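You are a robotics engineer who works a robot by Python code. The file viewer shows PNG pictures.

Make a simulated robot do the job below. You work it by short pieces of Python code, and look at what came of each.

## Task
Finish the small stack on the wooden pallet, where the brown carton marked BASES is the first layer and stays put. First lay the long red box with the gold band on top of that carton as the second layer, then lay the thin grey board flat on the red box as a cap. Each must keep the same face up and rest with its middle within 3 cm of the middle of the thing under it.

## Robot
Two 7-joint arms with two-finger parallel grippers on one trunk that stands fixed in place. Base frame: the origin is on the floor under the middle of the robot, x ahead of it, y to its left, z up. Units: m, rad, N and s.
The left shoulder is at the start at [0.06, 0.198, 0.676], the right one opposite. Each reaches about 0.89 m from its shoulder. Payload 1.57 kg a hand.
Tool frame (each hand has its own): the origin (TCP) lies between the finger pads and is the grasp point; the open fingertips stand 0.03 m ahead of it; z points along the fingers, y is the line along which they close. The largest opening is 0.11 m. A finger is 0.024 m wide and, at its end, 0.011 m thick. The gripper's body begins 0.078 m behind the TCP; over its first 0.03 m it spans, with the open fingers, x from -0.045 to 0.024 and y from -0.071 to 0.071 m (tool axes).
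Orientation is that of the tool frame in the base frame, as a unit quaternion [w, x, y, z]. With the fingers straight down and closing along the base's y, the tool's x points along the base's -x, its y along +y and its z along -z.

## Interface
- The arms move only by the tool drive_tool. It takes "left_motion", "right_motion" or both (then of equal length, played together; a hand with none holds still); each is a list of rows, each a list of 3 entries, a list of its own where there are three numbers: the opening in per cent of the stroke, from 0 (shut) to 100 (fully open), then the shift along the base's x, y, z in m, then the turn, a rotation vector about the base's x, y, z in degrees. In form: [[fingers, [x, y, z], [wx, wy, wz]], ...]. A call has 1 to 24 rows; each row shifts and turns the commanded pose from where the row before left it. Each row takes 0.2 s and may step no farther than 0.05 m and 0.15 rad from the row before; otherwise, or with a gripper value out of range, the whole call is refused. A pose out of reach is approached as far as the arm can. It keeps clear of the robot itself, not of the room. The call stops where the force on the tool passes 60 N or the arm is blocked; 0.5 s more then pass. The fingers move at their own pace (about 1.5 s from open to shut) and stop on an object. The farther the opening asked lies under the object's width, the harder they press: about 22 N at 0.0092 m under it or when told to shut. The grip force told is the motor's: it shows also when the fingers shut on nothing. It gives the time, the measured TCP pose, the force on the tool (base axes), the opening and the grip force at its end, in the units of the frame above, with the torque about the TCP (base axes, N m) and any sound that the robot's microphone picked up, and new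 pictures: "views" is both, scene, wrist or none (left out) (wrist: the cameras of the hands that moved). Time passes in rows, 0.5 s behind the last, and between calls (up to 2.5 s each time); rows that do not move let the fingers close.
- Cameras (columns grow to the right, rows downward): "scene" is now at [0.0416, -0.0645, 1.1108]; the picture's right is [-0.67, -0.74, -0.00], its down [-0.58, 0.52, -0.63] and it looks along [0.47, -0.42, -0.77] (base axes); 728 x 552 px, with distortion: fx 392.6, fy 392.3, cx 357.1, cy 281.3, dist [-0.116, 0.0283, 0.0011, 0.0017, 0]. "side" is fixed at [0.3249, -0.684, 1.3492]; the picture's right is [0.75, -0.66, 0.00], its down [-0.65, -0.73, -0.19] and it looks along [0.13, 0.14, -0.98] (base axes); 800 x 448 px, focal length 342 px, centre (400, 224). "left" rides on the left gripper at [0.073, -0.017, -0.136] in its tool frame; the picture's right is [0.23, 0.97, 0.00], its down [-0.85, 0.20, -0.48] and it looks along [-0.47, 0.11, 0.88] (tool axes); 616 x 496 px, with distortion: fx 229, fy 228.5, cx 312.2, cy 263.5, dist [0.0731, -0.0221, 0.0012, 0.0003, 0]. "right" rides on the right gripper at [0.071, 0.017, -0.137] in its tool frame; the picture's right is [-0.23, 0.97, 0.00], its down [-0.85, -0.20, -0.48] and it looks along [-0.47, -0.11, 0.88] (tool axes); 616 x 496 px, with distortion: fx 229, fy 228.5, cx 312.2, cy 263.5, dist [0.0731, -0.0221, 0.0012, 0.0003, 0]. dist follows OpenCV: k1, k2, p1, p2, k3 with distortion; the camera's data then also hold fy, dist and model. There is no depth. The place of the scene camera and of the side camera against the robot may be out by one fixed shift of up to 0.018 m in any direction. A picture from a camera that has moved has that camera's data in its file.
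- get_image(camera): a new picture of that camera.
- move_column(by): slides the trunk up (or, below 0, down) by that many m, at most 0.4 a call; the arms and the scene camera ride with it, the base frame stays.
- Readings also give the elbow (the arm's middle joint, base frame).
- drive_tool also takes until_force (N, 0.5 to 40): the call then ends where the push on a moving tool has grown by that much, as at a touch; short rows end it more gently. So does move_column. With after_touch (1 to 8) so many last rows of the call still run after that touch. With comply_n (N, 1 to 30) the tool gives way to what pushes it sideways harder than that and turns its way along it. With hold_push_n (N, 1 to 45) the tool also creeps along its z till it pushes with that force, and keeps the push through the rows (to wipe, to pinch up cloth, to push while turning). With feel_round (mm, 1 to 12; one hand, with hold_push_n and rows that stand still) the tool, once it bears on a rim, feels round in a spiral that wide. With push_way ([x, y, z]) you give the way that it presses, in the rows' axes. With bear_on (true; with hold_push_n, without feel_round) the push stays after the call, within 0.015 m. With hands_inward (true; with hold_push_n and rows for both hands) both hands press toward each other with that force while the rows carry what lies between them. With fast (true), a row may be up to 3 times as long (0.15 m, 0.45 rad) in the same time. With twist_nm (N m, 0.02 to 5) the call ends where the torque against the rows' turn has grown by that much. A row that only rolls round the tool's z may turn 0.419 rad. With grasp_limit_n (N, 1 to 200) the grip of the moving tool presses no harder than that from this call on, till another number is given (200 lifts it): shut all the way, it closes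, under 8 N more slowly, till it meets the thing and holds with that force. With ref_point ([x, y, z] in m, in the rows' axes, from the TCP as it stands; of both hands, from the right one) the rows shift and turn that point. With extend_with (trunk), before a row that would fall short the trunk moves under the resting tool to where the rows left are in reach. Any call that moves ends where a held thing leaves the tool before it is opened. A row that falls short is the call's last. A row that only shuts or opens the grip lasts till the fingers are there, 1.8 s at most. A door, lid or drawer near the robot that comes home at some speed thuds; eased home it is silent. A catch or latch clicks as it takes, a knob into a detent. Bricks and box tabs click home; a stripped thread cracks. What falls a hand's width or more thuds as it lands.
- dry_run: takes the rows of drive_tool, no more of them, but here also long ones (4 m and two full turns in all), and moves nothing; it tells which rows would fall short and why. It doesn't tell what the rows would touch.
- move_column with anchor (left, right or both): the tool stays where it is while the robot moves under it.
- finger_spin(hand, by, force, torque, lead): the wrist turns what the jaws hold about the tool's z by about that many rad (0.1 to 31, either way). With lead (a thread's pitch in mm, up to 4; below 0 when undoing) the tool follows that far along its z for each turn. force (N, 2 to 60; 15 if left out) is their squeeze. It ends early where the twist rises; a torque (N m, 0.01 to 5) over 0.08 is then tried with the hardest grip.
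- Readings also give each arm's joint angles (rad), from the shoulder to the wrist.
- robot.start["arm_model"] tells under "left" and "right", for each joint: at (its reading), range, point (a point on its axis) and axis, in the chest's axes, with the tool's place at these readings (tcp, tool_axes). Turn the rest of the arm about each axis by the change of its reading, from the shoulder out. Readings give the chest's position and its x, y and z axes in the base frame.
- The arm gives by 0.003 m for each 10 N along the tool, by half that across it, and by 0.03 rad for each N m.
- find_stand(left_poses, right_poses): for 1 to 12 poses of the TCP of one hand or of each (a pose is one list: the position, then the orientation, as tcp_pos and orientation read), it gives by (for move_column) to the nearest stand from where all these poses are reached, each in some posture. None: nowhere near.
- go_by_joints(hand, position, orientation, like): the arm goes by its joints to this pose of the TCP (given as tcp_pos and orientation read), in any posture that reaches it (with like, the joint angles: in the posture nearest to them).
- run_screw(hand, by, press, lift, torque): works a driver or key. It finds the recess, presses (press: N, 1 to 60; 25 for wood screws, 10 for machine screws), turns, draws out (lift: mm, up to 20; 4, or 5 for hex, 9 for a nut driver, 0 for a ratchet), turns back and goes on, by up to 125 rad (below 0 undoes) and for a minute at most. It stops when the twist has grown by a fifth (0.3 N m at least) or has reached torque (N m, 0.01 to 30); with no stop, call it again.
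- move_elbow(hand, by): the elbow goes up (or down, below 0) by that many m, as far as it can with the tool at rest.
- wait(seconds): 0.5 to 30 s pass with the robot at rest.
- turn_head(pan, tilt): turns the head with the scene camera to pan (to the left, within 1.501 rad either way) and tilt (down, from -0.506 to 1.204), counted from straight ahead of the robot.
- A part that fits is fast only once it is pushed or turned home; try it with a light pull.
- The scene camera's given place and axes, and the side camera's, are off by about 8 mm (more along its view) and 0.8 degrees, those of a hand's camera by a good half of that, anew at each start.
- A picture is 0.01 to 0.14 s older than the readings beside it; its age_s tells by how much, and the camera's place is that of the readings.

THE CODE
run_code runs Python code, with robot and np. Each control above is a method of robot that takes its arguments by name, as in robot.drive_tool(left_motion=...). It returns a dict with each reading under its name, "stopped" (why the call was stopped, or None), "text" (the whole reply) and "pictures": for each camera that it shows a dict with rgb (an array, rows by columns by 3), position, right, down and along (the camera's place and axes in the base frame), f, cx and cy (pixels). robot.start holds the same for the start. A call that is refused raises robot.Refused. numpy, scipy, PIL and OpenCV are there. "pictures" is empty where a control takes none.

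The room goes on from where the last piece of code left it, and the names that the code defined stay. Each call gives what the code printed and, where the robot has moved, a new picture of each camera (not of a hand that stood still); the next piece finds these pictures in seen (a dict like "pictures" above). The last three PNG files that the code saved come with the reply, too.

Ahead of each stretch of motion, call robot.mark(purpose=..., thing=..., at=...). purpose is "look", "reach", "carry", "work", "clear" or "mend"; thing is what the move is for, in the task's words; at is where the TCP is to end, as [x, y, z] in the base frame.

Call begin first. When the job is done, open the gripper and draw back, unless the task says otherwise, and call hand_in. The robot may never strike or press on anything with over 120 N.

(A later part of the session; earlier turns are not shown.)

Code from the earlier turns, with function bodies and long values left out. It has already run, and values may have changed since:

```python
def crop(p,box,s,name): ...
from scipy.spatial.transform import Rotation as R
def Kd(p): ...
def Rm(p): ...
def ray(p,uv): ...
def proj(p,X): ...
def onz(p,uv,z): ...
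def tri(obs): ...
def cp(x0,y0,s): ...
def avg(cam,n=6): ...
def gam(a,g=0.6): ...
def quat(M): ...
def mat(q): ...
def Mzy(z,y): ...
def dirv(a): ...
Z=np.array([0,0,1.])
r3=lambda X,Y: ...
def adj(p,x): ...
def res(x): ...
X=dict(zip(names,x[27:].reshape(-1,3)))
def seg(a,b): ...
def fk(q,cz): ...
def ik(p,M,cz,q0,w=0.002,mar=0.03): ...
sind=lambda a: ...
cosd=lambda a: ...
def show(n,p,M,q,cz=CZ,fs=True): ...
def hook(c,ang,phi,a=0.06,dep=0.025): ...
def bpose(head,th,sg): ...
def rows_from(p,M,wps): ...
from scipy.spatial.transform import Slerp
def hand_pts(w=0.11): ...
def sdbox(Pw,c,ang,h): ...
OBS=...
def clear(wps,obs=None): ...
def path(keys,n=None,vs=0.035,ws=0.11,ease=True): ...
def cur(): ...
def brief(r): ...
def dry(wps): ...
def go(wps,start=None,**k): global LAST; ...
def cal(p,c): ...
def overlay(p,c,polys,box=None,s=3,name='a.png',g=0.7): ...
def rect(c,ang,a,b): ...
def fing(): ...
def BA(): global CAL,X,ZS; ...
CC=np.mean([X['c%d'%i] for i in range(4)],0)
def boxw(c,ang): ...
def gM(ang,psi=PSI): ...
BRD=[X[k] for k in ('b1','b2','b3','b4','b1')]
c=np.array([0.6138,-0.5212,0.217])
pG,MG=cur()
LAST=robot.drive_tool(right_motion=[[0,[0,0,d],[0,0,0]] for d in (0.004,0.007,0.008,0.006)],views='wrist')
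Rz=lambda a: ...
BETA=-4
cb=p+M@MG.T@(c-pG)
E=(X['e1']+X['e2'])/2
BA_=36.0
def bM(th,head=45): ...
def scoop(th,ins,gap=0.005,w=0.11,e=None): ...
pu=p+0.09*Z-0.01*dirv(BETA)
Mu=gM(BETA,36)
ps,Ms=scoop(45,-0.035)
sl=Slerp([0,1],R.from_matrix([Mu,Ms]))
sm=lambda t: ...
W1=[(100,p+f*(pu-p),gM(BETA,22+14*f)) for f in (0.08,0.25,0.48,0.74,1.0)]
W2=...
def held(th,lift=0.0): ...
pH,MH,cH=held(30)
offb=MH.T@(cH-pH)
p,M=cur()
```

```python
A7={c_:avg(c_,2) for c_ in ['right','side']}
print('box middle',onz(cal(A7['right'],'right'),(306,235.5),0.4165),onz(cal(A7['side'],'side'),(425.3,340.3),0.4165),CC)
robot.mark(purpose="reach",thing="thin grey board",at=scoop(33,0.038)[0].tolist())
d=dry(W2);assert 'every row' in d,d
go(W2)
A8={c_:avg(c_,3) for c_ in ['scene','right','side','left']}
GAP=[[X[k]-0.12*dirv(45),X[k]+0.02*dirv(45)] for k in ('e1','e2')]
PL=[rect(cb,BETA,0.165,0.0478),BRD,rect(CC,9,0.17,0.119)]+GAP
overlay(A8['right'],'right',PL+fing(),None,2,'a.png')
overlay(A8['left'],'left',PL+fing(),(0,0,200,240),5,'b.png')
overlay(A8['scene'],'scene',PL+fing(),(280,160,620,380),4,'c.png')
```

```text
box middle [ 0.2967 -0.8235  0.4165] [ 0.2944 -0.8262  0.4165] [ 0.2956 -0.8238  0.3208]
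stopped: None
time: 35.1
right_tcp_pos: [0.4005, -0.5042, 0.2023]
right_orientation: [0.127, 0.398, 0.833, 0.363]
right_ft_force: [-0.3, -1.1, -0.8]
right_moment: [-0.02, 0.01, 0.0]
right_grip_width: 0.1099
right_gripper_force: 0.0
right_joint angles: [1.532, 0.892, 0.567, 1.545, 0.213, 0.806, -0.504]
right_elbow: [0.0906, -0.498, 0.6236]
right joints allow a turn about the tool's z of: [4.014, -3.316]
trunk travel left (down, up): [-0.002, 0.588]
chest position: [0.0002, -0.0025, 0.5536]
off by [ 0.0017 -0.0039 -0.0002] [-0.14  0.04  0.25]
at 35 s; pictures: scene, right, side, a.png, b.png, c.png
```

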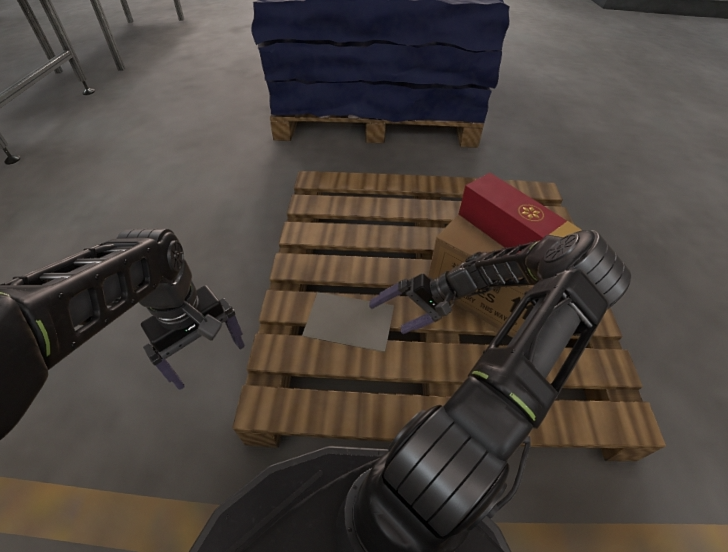

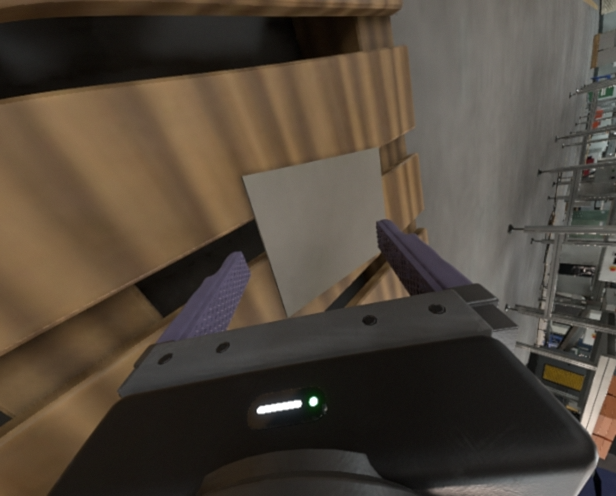

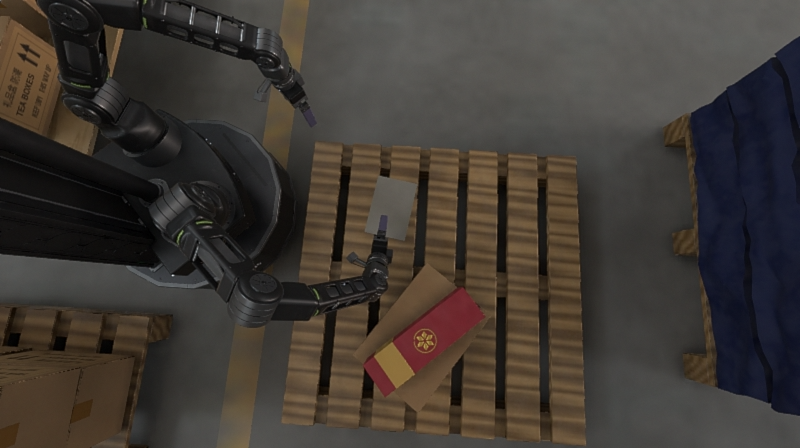

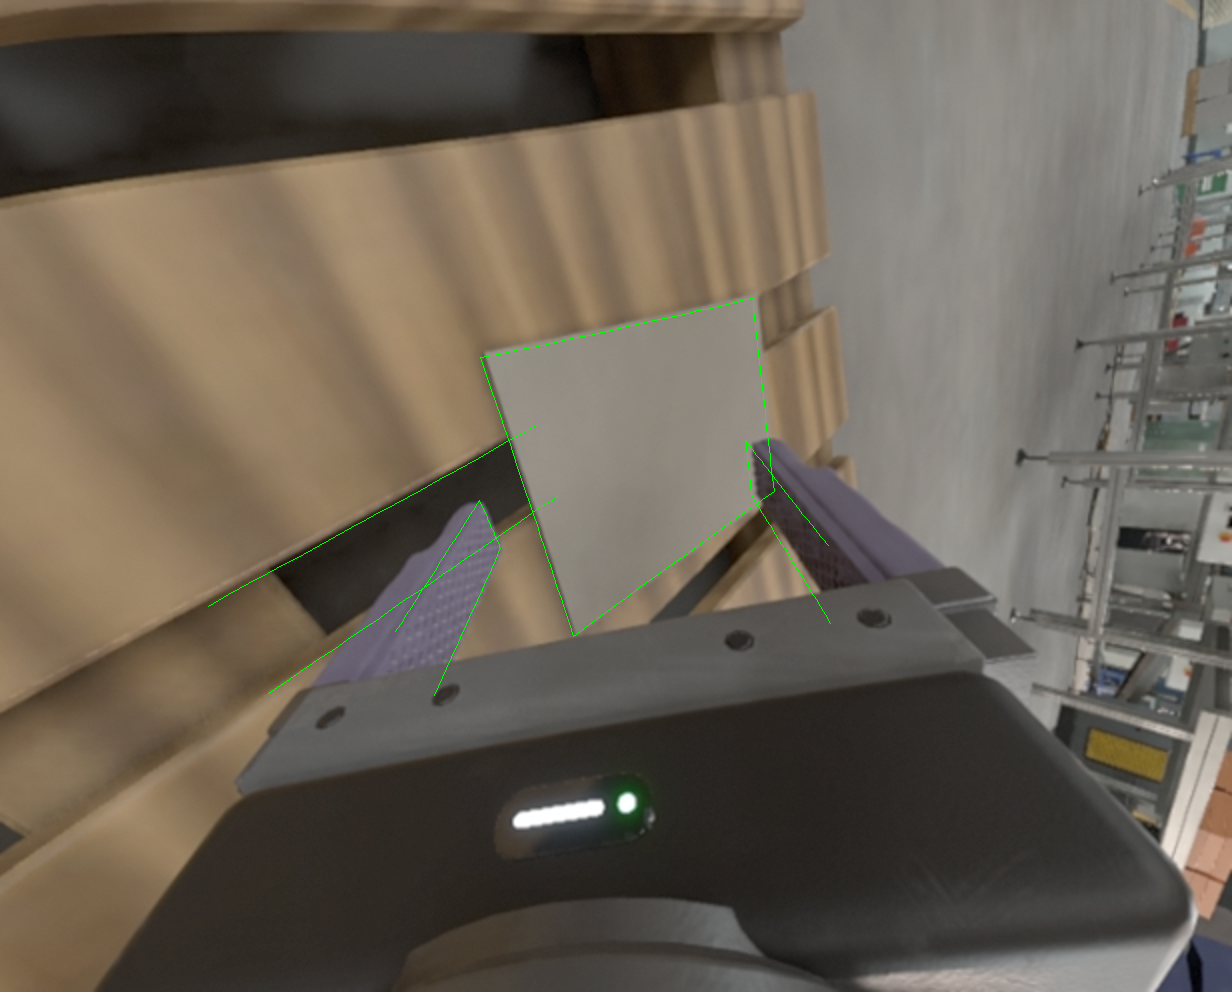

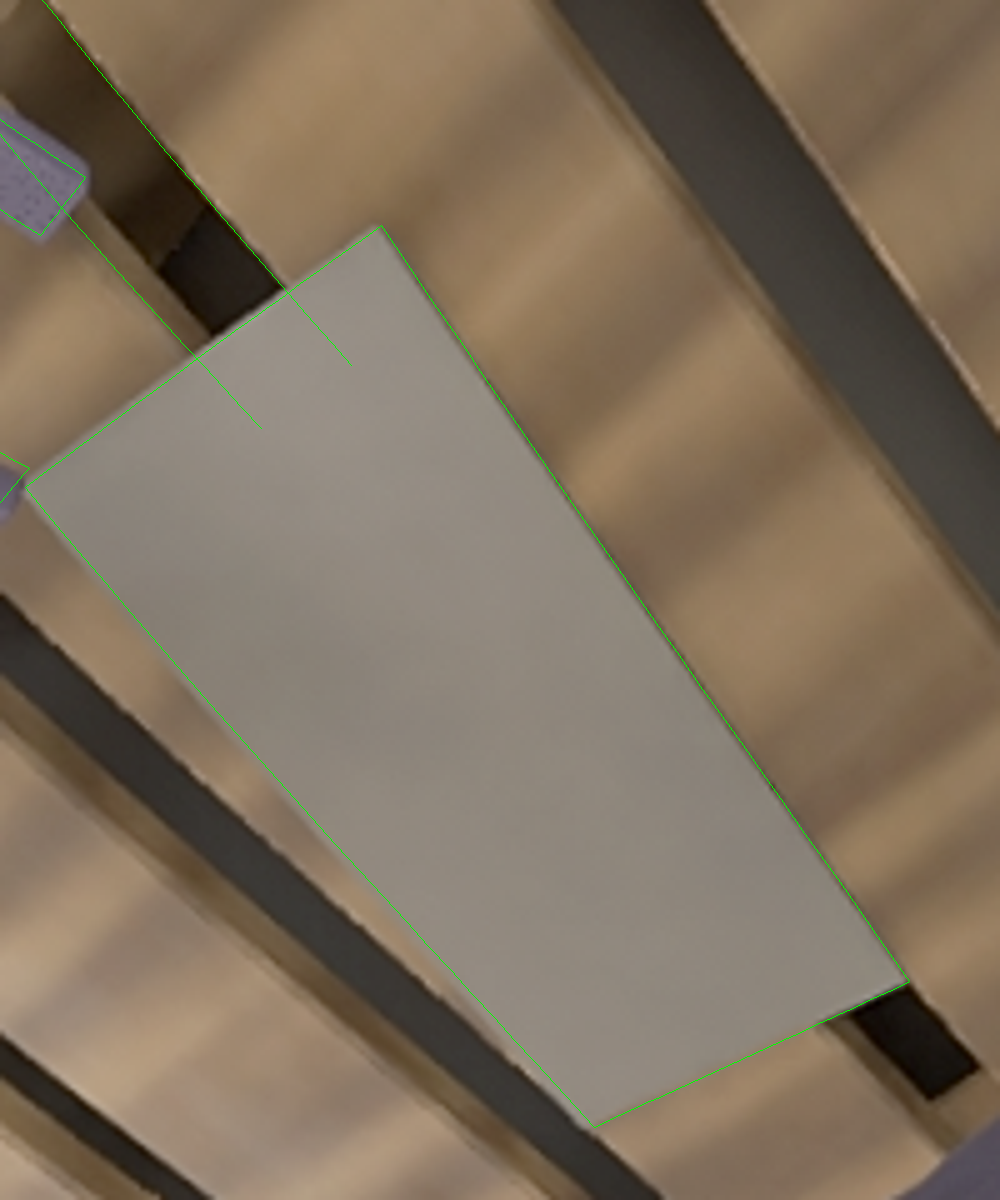

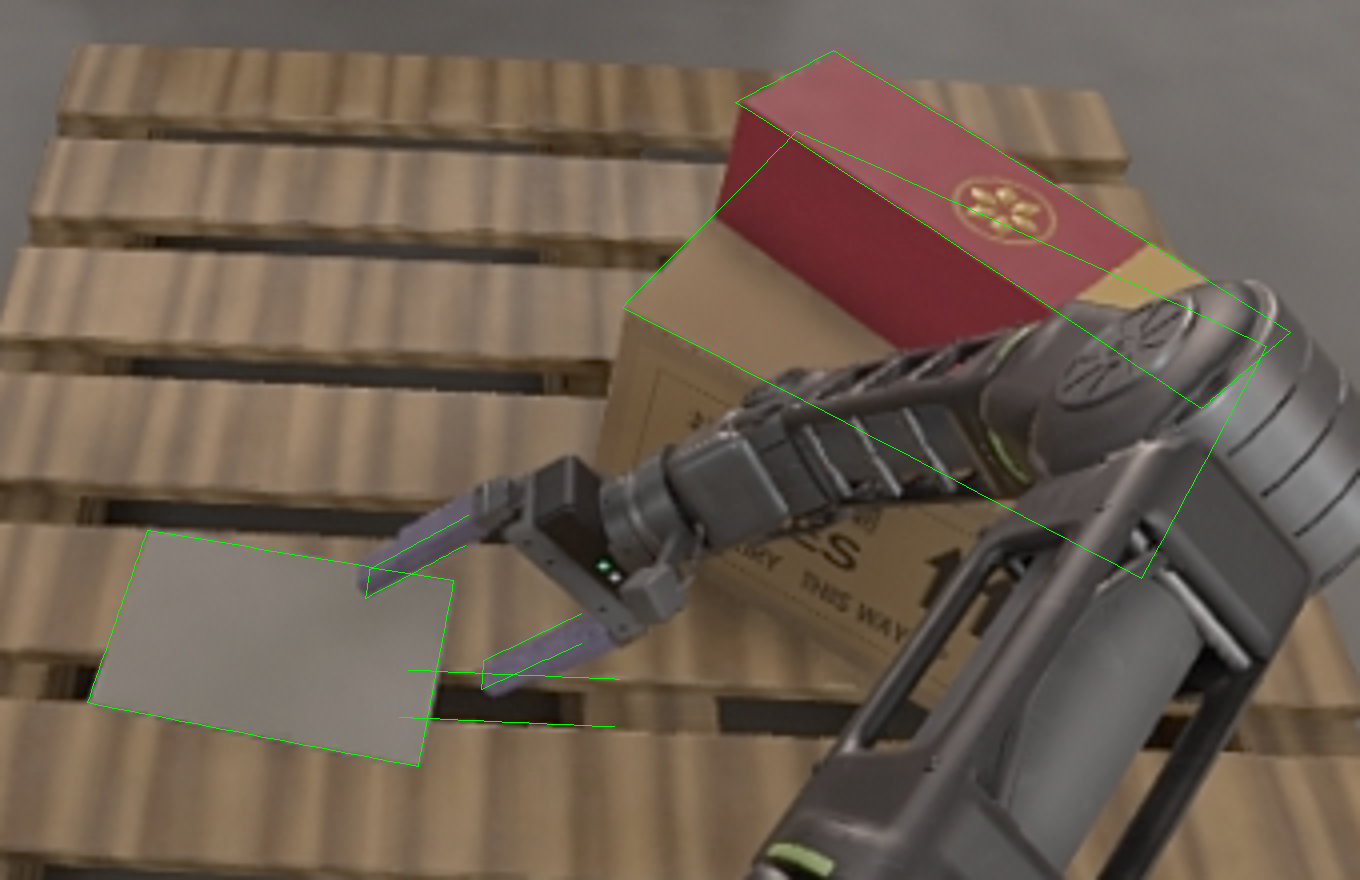

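```python
E2=E+0.0005*dirv(135)
W=[(100,*scoop(th,ins,gap=0.006,e=E2)) for th,ins in [(44.3,-0.027),(43,-0.017),(41.5,-0.007),(40,0.003),(38,0.013),(36,0.023),(34.3,0.032),(33,0.039)]]
print(clear(W),dry(W))
go(W,until_force=6)
A9={c_:avg(c_,3) for c_ in ['scene','right','left']}
overlay(A9['right'],'right',PL+fing(),(100,100,480,400),3,'a.png')
overlay(A9['left'],'left',PL+fing(),(0,0,200,240),4,'b.png')
```

```text
{'carton/motor': (0.05, 0), 'carton/wrist': (0.04, 4), 'pallet/finger': (-0.036, 7), 'pallet/body': (0.016, 7)} every row is in reach
stopped: stopped in row 3 (right hand): the force on the tool changed by as much as was asked; the commanded pose now lies on the row's line, as far along as the tool got
time: 36.5
right_tcp_pos: [0.401, -0.4961, 0.1952]
right_orientation: [0.133, 0.4, 0.825, 0.377]
right_ft_force: [0.1, -0.3, 0.7]
right_moment: [-0.01, 0.03, 0.0]
right_grip_width: 0.1099
right_gripper_force: 0.0
right_joint angles: [1.559, 0.932, 0.6, 1.548, 0.201, 0.791, -0.51]
right_elbow: [0.0815, -0.502, 0.6146]
right joints allow a turn about the tool's z of: [4.014, -3.142]
trunk travel left (down, up): [-0.002, 0.588]
chest position: [0.0002, -0.0025, 0.5538]
stopped in row 3 (right hand): the force on the tool changed by as much as was asked; the commanded pose now lies on the row's line, as far along as the tool got
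off by [-0.0285 -0.0291  0.0375] [-6.33  8.1  -1.25]
at 36 s; pictures: scene, right, side, a.png, b.png
```

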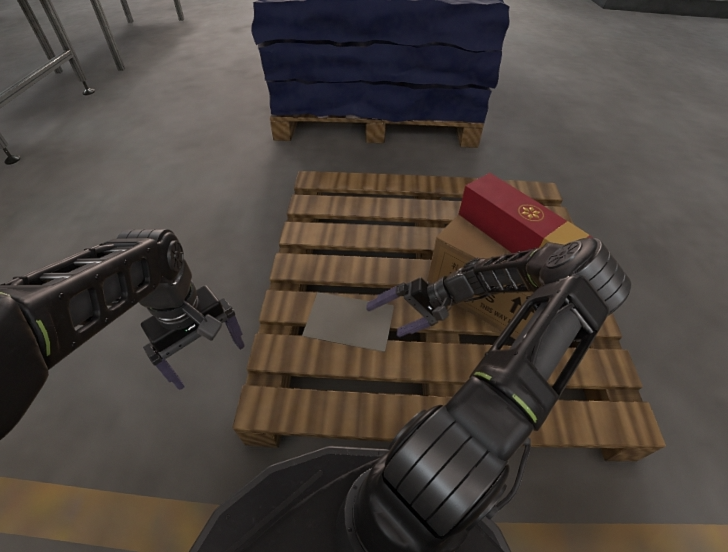

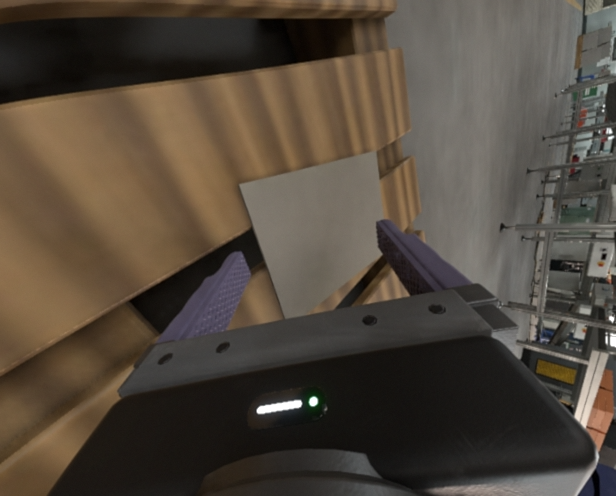

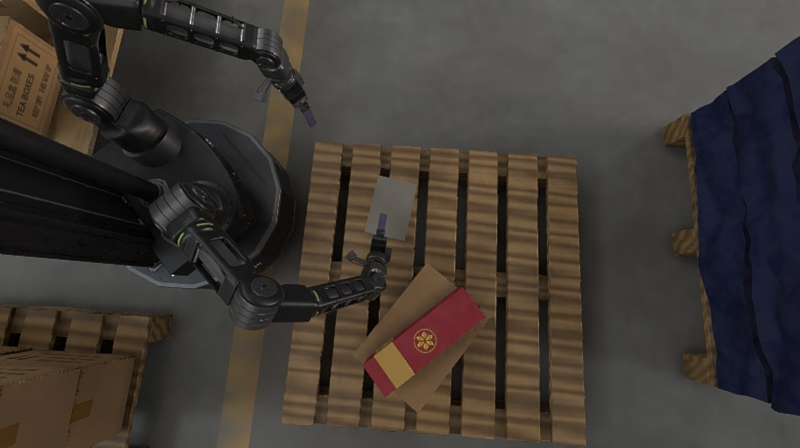

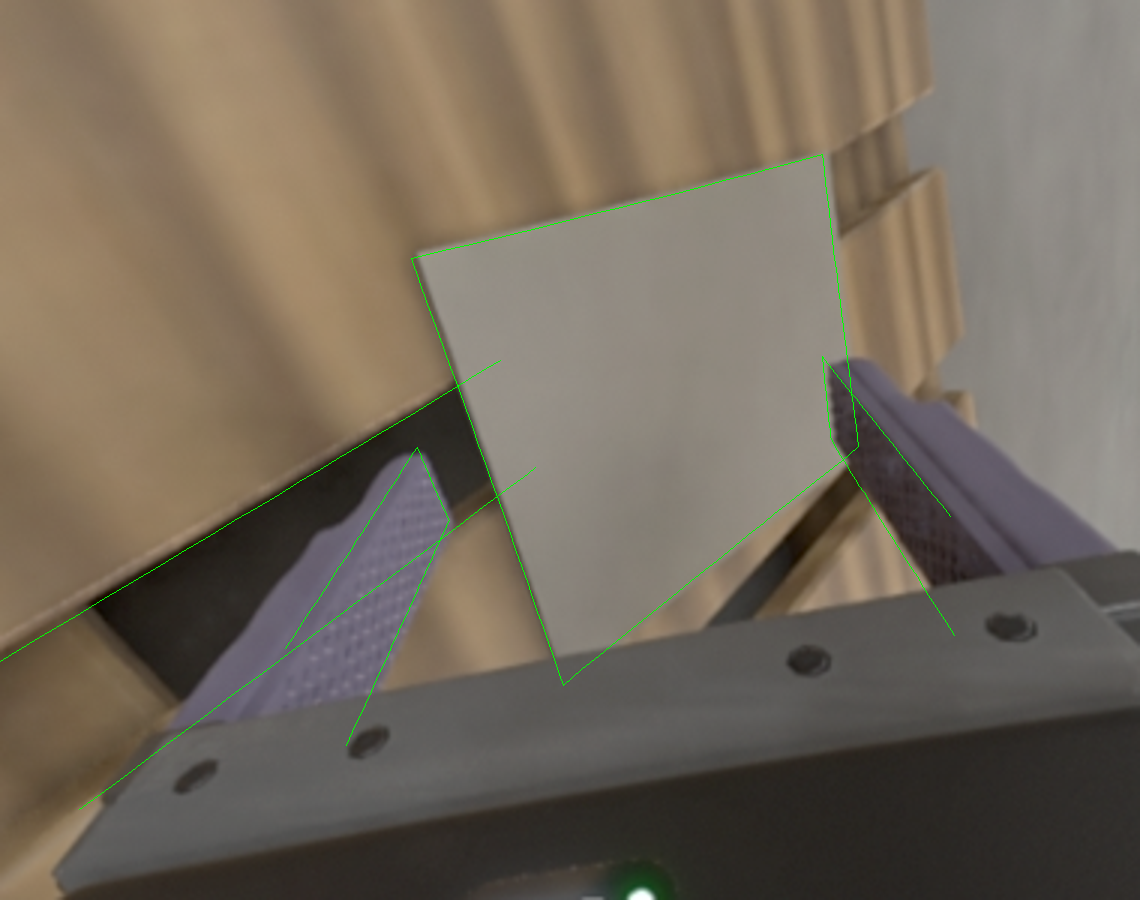

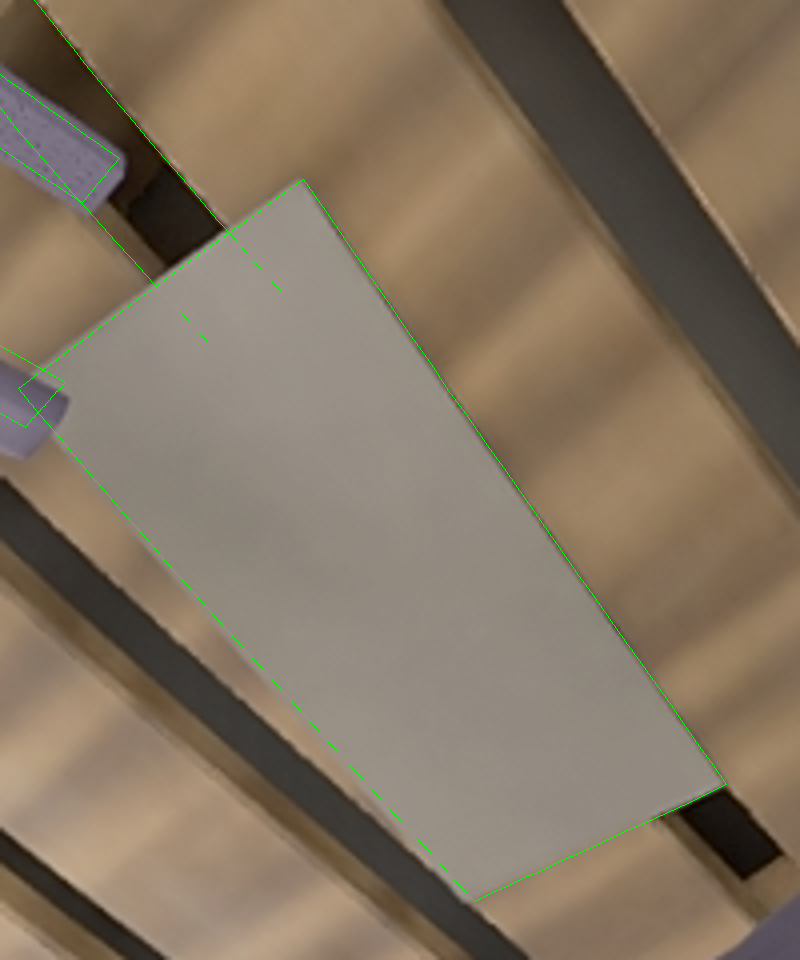

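```python
p,M=cur()
for v in [(0.012,-0.055,0.03),(-0.012,-0.055,0.03),(0.012,-0.066,0.03),(-0.012,-0.066,0.03),(0.012,-0.064,0.027),(0.012,-0.073,0.008),(-0.012,-0.073,0.008)]:
    t=p+M@np.array(v);print(v,'along %.4f left %.4f z %.4f'%((t-E)@dirv(45),(t-E)@dirv(135),t[2]))
print(clear([(100,p,M)]))
J=fk(np.array(LAST['right_joint angles']),0.5538)[2];print(J)
print([round(float(sdbox(np.linspace(J[3],J[5],20),*OBS[k]).min()),3) for k in ('carton','box')])
print([ (w[1]-p).round(4) for w in W[:4]])
A9['side']=avg('side',3)
overlay(A9['side'],'side',PL,(335,200,515,430),5,'c.png')
crop(gam(avg('right',6)['rgb'],0.5),(150,210,290,350),8,'a.png')
```

```text
(0.012, -0.055, 0.03) along -0.0210 left 0.0140 z 0.1357
(-0.012, -0.055, 0.03) along -0.0229 left -0.0098 z 0.1338
(0.012, -0.066, 0.03) along -0.0284 left 0.0153 z 0.1277
(-0.012, -0.066, 0.03) along -0.0304 left -0.0085 z 0.1257
(0.012, -0.064, 0.027) along -0.0292 left 0.0151 z 0.1312
(0.012, -0.073, 0.008) along -0.0493 left 0.0162 z 0.1376
(-0.012, -0.073, 0.008) along -0.0512 left -0.0076 z 0.1356
{'carton/motor': (0.05, 0), 'carton/neck': (0.059, 0), 'carton/wrist': (0.044, 0), 'pallet/finger': (0.004, 0)}
[[ 0.0602 -0.1441  0.4035]
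 [ 0.0602 -0.1991  0.554 ]
 [ 0.0611 -0.2877  0.5803]
 [ 0.0837 -0.5026  0.6133]
 [ 0.1448 -0.5638  0.5403]
 [ 0.2747 -0.6209  0.3622]
 [ 0.3111 -0.5851  0.3143]]
[0.093, 0.153]
[array([ 0.0002, -0.0009,  0.0009]), array([ 0.0041,  0.0032, -0.006 ]), array([ 0.0081,  0.0074, -0.0127]), array([ 0.0123,  0.0119, -0.0189])]
at 36 s; pictures: c.png, a.png
```

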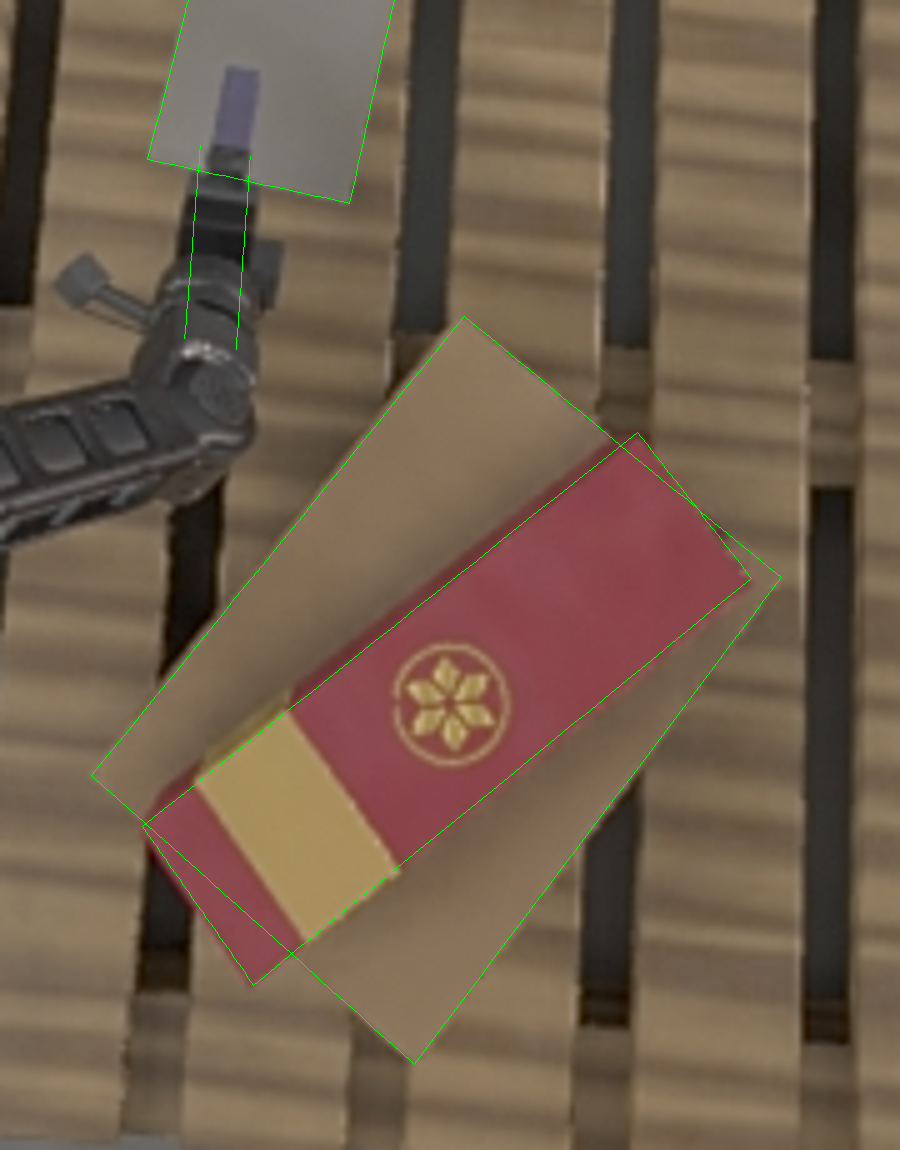

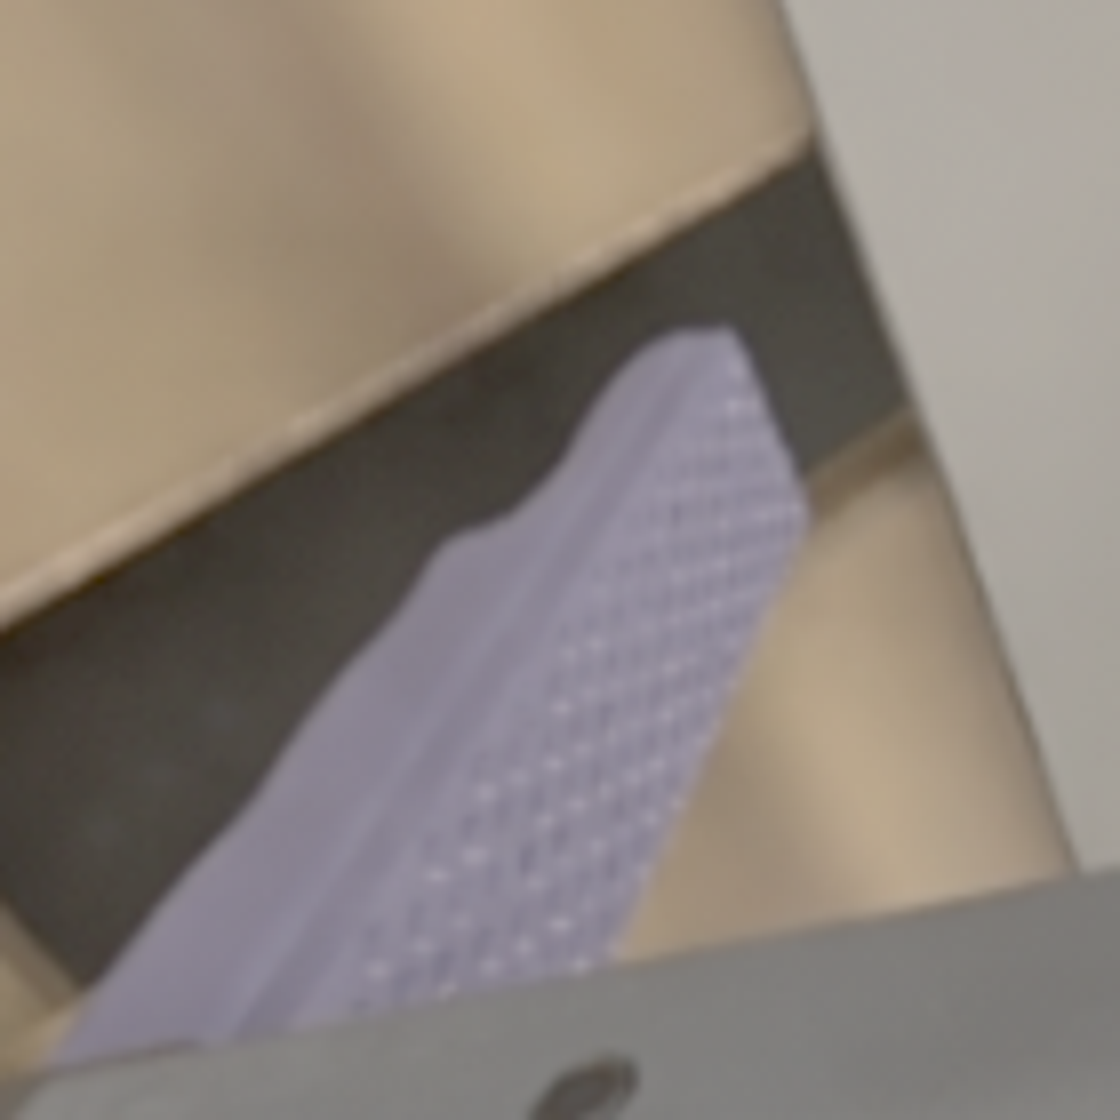

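```python
BCN=np.mean(BRD[:4],0);U=dirv(-45);Vv=dirv(45)
print(BCN,[(round((X[k]-X['p0'])@U,4),round((X[k]-X['p0'])@Vv,4)) for k in ('p1','p2','p3','p4','p5')])
P0_=X['p0']+0.002*Vv
tgt=P0_+0.29*U-0.04*Vv;tgt[2]=BCN[2];dv=tgt-BCN;print(tgt,dv)
Md=Mzy(-Z,dirv(5));pd=BCN-0.025*dirv(45);pd[2]=0.1255+0.03
def pinch(cen,ba,th=16,head=-50,along=0.07,ins=0.038,zb=0.1235):
    f=dirv(ba-90);nb=f*sind(th)+Z*cosd(th);h=dirv(head);z=h-Z*(h@nb)/nb[2];M=Mzy(z,nb)
    F=np.r_[cen[:2],zb]+0.075*f;dn=f*cosd(th)-Z*sind(th)
    e=F-0.15*dn+along*dirv(ba);p=e+(ins-0.03)*M[:,2]
    return p,M,M.T@(F-0.075*dn-p)
pP,MP,offb=pinch(tgt,36);print(pP,offb)
def lev(h,th=0): return Mzy(dirv(h)*cosd(th)-Z*sind(th),Z)
p,M=cur()
def dry2(wps,lw):
    return robot.dry_run(right_motion=rows_from(*cur(),wps),left_motion=[[100,list(map(float,d)),[0,0,0]] for d in lw])['text']
for h in (-45,-55,-65,-80):
    Mc=lev(h);pc=cb+0.003*Z-Mc@offb
    seq=[(100,p+0.02*Z,M),(100,pd,Md),(100,pd+dv,Md),(100,pd+dv+0.05*Z,Md),(100,pP-0.06*MP[:,2]+0.03*Z,MP),(100,pP,MP),(0,pP+0.1*Z,MP),(0,np.array([0.58,-0.4,0.42]),lev(-50,5)),(0,np.array([0.42,-0.62,0.46]),lev((h-50)/2)),(0,pc+0.03*Z,Mc),(0,pc,Mc),(30,pc-0.06*Mc[:,2],Mc)]
    lw=np.zeros((len(seq),3));lw[3]=[0,0.05,0.03];lw[4]=[-0.03,0.15,0.07]
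    print(h,pc,clear([(0,pc,Mc),(25,pc,Mc)]),dry2(seq,lw))
    q=np.array(LAST['right_joint angles'])
    if h==-55:
        for a,b in zip([(100,p,M)]+seq[:-1],seq):
            for w in path([a,b],n=5,ease=False): q,e=ik(w[1],w[2],0.5535,q)
            J=fk(q,0.5535)[2];print(q.round(2),round(e,4),J[3].round(2),J[5].round(2))
```

```text
[ 0.5041 -0.4377  0.1235] [(np.float64(0.1069), np.float64(0.0011)), (np.float64(0.1471), np.float64(0.0006)), (np.float64(0.2562), np.float64(0.0027)), (np.float64(0.295), np.float64(0.0016)), (np.float64(0.4047), np.float64(0.0041))]
[ 0.6341 -0.2783  0.1235] [0.13   0.1594 0.    ]
[ 0.6551 -0.1871  0.1626] [-0.0749 -0.      0.0621]
-45 [ 0.3035 -0.7272  0.4196] {'carton/body': (0.03, 1), 'box/finger': (0.021, 1)} every row is in reach
-55 [ 0.3202 -0.7302  0.4196] {'carton/body': (0.034, 1), 'box/finger': (0.017, 1)} every row is in reach
[ 1.57  0.88  0.62  1.58  0.21  0.81 -0.5 ] 0.0 [ 0.08 -0.5   0.63] [ 0.27 -0.62  0.38]
[ 0.34  0.94 -0.37  1.5   0.    0.56  0.94] 0.0 [ 0.31 -0.35  0.66] [ 0.49 -0.46  0.4 ]
[ 0.04  1.23 -0.39  1.1   0.03  0.77  1.29] 0.0 [ 0.36 -0.25  0.61] [ 0.62 -0.3   0.4 ]
[-0.01  1.11 -0.4   1.18  0.02  0.82  1.3 ] 0.0 [ 0.35 -0.25  0.65] [ 0.62 -0.3   0.45]
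[-1.27  2.03 -1.25  1.65  0.51  0.37  2.97] 0.0814 [0.17 0.08 0.5 ] [ 0.47 -0.    0.36]
[-1.03  2.03 -1.27  1.51  0.46  0.27  2.97] 0.0959 [0.23 0.05 0.49] [ 0.51 -0.05  0.33]
[-1.15  2.03 -1.37  1.58  0.46  0.38  2.97] 0.0524 [0.2  0.07 0.5 ] [ 0.5  -0.03  0.39]
[-1.01  1.79 -1.38  2.11  1.01 -0.35  2.21] 0.0 [0.25 0.05 0.57] [ 0.42 -0.21  0.44]
[-0.37  1.5  -1.51  2.32  0.34 -1.11  2.67] 0.0 [ 0.36 -0.13  0.6 ] [ 0.27 -0.43  0.46]
[ 0.09  1.46 -1.57  2.16  0.22 -1.35  2.8 ] 0.0 [ 0.36 -0.27  0.56] [ 0.18 -0.53  0.45]
[ 0.13  1.5  -1.5   2.12  0.29 -1.35  2.76] 0.0 [ 0.36 -0.28  0.55] [ 0.18 -0.53  0.42]
[ 0.04  1.74 -1.53  2.32  0.43 -1.38  2.97] 0.0061 [ 0.36 -0.22  0.49] [ 0.15 -0.48  0.42]
-65 [ 0.3361 -0.7361  0.4196] {'carton/body': (0.036, 1), 'box/finger': (0.011, 1)} every row is in reach
-80 [ 0.3574 -0.7498  0.4196] {'carton/body': (0.034, 0), 'box/finger': (-0.001, 1)} every row is in reach
at 36 s; pictures: scene, side
```

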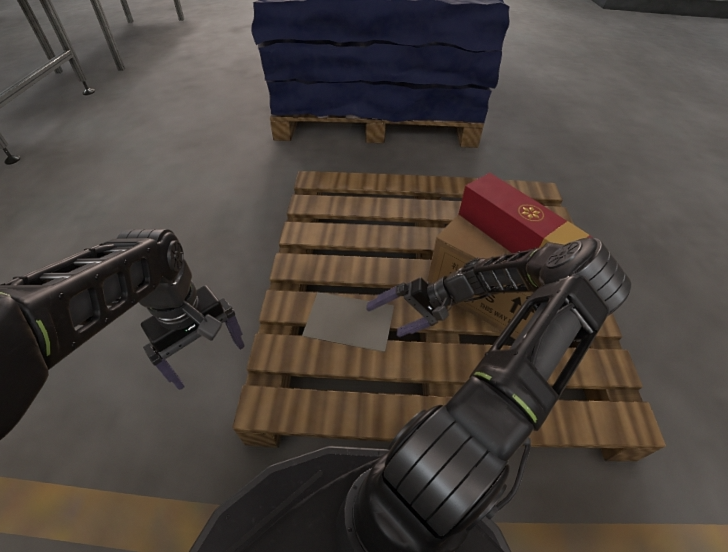

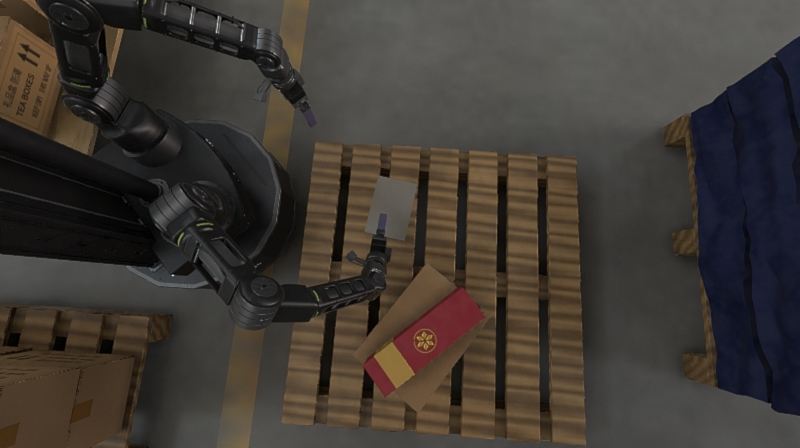

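```python
FL=np.diag([-1,-1,1.])
def sols(p,M,n=14):
    out=[];rs=np.random.RandomState(0)
    for i in range(n):
        q,e=ik(p,M,0.5535,np.array([rs.uniform(-1,1.5),1.0,rs.uniform(-.6,.6),1.2,rs.uniform(-2.5,2.5),rs.choice([-.8,.8]),rs.uniform(-2.5,2.5)]))
        if e<0.001: out.append(q)
    return out
for nm,F_ in (('y up',np.eye(3)),('y down',FL)):
    for lab,(pp_,MM) in (('pinch',(pP,MP)),('cap',(cb+0.003*Z-lev(-45)@offb,lev(-45)))):
        print(nm,lab)
        for q in sorted(sols(pp_,MM@F_),key=lambda q:q[5])[::2]: print('  ',q.round(2),fk(q,0.5535)[2][3].round(2))
Md2=Mzy(-Z,dirv(85))
for h in (-40,-50,-60):
    Mc=lev(h);pc=cb+0.003*Z-Mc@offb
    seq=[(100,p+0.02*Z,M),(100,pd,Md2),(100,pd+dv,Md2),(100,pd+dv+0.05*Z,Md2)]+[(g,a,b@FL) for g,a,b in [(100,pP-0.06*MP[:,2]+0.03*Z,MP),(100,pP,MP),(0,pP+0.1*Z,MP),(0,np.array([0.58,-0.4,0.42]),lev(-50,5)),(0,np.array([0.42,-0.62,0.46]),lev((h-50)/2)),(0,pc+0.03*Z,Mc),(0,pc,Mc),(30,pc-0.06*Mc[:,2],Mc)]]
    print(h,dry2(seq,lw))
```

```text
y up pinch
   [-0.17  1.67 -0.02  1.13  1.11 -1.38  1.07] [ 0.36 -0.13  0.51]
   [-0.17  1.67 -0.02  1.13  1.11 -1.38  1.07] [ 0.36 -0.13  0.51]
   [-0.17  1.67 -0.02  1.13  1.11 -1.38  1.07] [ 0.36 -0.13  0.51]
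   [-0.17  1.67 -0.02  1.13  1.11 -1.38  1.07] [ 0.36 -0.13  0.51]
   [-0.21  1.67 -0.08  1.13  1.17 -1.35  1.09] [ 0.36 -0.12  0.51]
   [-0.64  1.86 -0.72  1.12  1.9  -0.93  1.1 ] [ 0.3  -0.02  0.5 ]
y up cap
   [ 1.22  0.49 -0.18  2.08 -0.59 -1.38  1.72] [ 0.11 -0.44  0.74]
   [ 1.22  0.49 -0.18  2.08 -0.59 -1.38  1.71] [ 0.11 -0.44  0.74]
   [ 1.22  0.49 -0.18  2.08 -0.59 -1.38  1.71] [ 0.11 -0.44  0.74]
   [ 1.26  0.48 -0.14  2.08 -0.6  -1.38  1.7 ] [ 0.11 -0.44  0.74]
   [ 1.32  0.48 -0.08  2.08 -0.61 -1.36  1.68] [ 0.1  -0.45  0.74]
   [ 1.94  0.57  0.64  2.08 -0.74 -1.17  1.43] [ 0.01 -0.46  0.72]
   [ 1.26  0.48 -0.14  2.08  2.54  1.38 -1.44] [ 0.11 -0.44  0.74]
y down pinch
   [-0.17  1.67 -0.02  1.13  1.11 -1.38 -2.07] [ 0.36 -0.13  0.51]
   [-0.26  1.68 -0.15  1.13  1.24 -1.31 -2.04] [ 0.35 -0.11  0.51]
   [-0.35  1.7  -0.27  1.13  1.37 -1.23 -2.01] [ 0.35 -0.09  0.52]
   [-0.42  1.72 -0.38  1.13 -1.65  1.15  1.14] [ 0.34 -0.07  0.52]
   [-0.17  1.67 -0.03  1.13 -2.03  1.38  1.07] [ 0.36 -0.13  0.51]
y down cap
   [ 1.22  0.49 -0.19  2.08 -0.59 -1.38 -1.43] [ 0.11 -0.44  0.74]
   [ 1.22  0.49 -0.19  2.08 -0.59 -1.38 -1.43] [ 0.11 -0.44  0.74]
   [ 1.22  0.49 -0.19  2.08 -0.59 -1.38 -1.43] [ 0.11 -0.44  0.74]
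   [ 1.67  0.5   0.32  2.08 -0.68 -1.27 -1.59] [ 0.05 -0.45  0.73]
   [1.58 0.49 0.21 2.08 2.47 1.29 1.59] [ 0.07 -0.45  0.73]
   [ 1.3   0.48 -0.1   2.08  2.53  1.36  1.69] [ 0.1  -0.45  0.74]
-40 left hand would fall short: row 5 (row 5: the arm would meet the other arm; short by 0.042 m and 0.0 rad; another posture of the arm reaches the last pose; with extend_with the robot looks for a place from which the rows are in reach)
right hand would fall short: row 10, 11, 12 (row 10: joint 5, 6, 7 at its end (1 is at the shoulder); short by 0.116 m and 0.052 rad; another posture of the arm reaches the last pose; with extend_with the robot looks for a place from which the rows are in reach)
-50 left hand would fall short: row 5 (row 5: the arm would meet the other arm; short by 0.042 m and 0.0 rad; another posture of the arm reaches the last pose; with extend_with the robot looks for a place from which the rows are in reach)
right hand would fall short: row 10, 12 (row 10: joint 5, 6, 7 at its end (1 is at the shoulder); short by 0.02 m and 0.0 rad; another posture of the arm reaches the last pose; with extend_with the robot looks for a place from which the rows are in reach)
-60 left hand would fall short: row 5 (row 5: the arm would meet the other arm; short by 0.042 m and 0.0 rad; another posture of the arm reaches the last pose; with extend_with the robot looks for a place from which the rows are in reach)
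at 36 s; pictures: scene, side
```

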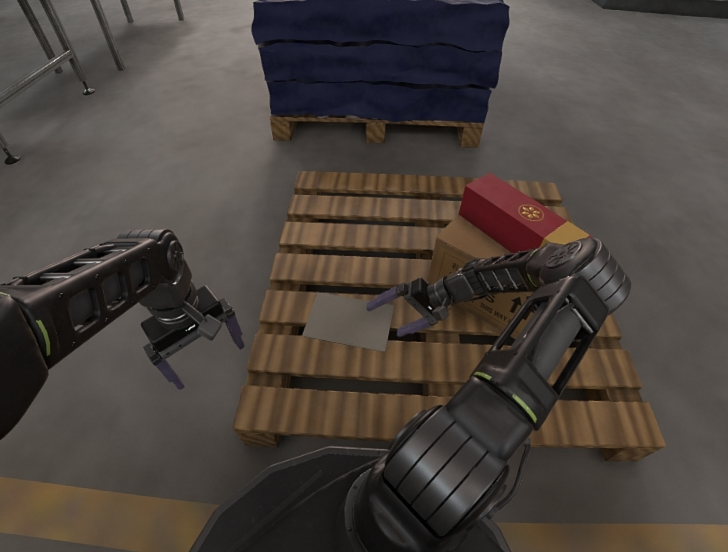

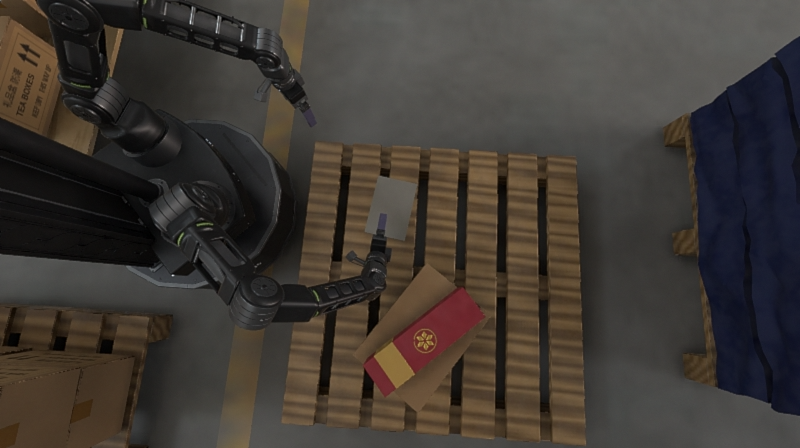

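```python
tgt=P0_+0.31*U-0.04*Vv;tgt[2]=BCN[2];dv=tgt-BCN;print(tgt,dv)
Md=Mzy(-Z,dirv(5));pd=BCN-0.025*dirv(45);pd[2]=0.164
p,M=cur();sl=Slerp([0,1],R.from_matrix([M,Md]));sm=lambda t:sl(t).as_matrix()
W=path([(100,p,M),(100,p+0.3*(pd-p)+0.022*Z,sm(0.25)),(100,p+0.8*(pd-p)+0.018*Z,sm(0.8)),(100,pd,Md)],ws=0.1)
d=dry(W);print(len(W),clear(W),d);assert 'every row' in d
robot.mark(purpose="mend",thing="thin grey board",at=pd.tolist())
go(W)
```

```text
[ 0.6483 -0.2925  0.1235] [0.1442 0.1453 0.    ]
12 {'carton/motor': (0.053, 0), 'carton/wrist': (0.052, 0), 'pallet/finger': (0.008, 0)} every row is in reach
stopped: None
time: 39.3
right_tcp_pos: [0.49, -0.4547, 0.1639]
right_orientation: [0.002, 0.674, 0.739, 0.001]
right_ft_force: [0.6, 0.6, 0.0]
right_moment: [-0.04, 0.02, -0.01]
right_grip_width: 0.1099
right_gripper_force: 0.1
right_joint angles: [0.351, 0.911, -0.349, 1.506, -0.042, 0.565, 0.967]
right_elbow: [0.3044, -0.3512, 0.6719]
right joints allow a turn about the tool's z of: [2.618, -4.538]
trunk travel left (down, up): [-0.002, 0.588]
chest position: [0.0005, -0.0022, 0.5538]
off by [ 0.0036  0.0007 -0.0001] [-0.07 -0.25  0.27]
at 39 s; pictures: scene, right, side
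```

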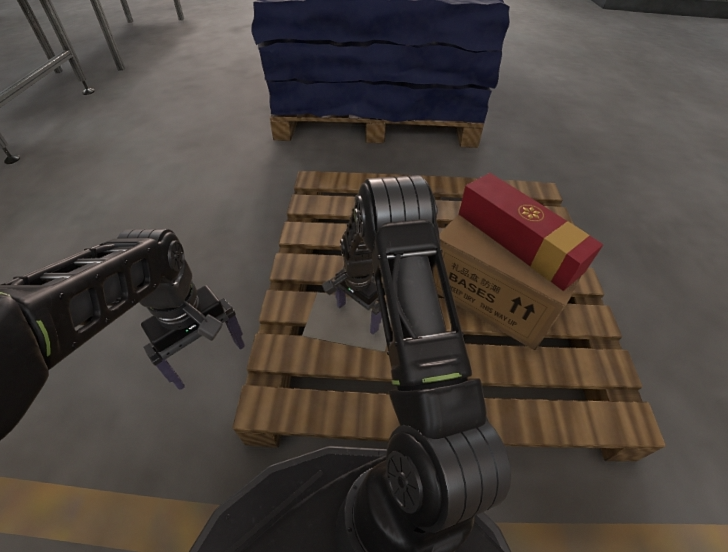

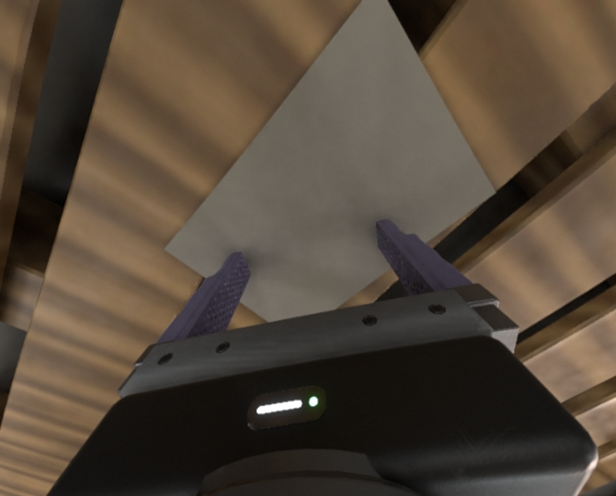

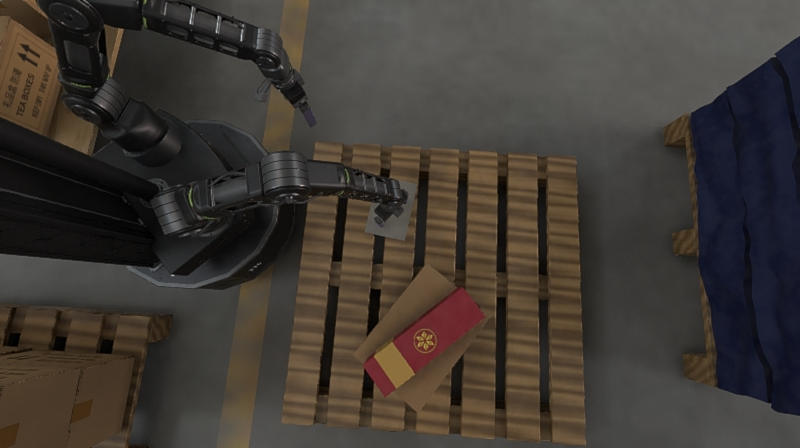

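```python
pD0,_=cur()
robot.mark(purpose="work",thing="thin grey board (slide it over the pallet's edge)",at=(pD0+dv-0.009*Z).tolist())
u_=dv/np.linalg.norm(dv)
rows=[[100,[0,0,-0.004],[0,0,0]]]+[[100,[0,0,0],[0,0,0]]]*3+[[100,(u_*s).tolist(),[0,0,0]] for s in (0.004,0.008,0.011,0.011,0.011,0.011,0.009,0.005)]
LAST=robot.drive_tool(right_motion=rows,hold_push_n=6,views='wrist');brief(LAST)
print(cur()[0]-pD0)
```

```text
stopped: None
time: 42.1
right_tcp_pos: [0.5372, -0.4067, 0.1568]
right_orientation: [0.0, 0.674, 0.739, 0.0]
right_ft_force: [-2.6, -1.8, 5.6]
right_moment: [-0.05, 0.12, 0.02]
right_grip_width: 0.1099
right_gripper_force: 0.1
right_joint angles: [0.237, 1.018, -0.363, 1.386, -0.026, 0.621, 1.086]
right_elbow: [0.3288, -0.3199, 0.6505]
right joints allow a turn about the tool's z of: [2.443, -4.712]
trunk travel left (down, up): [-0.002, 0.588]
chest position: [0.001, -0.0009, 0.5538]
[ 0.0472  0.048  -0.0071]
at 42 s; pictures: scene, right, side
```

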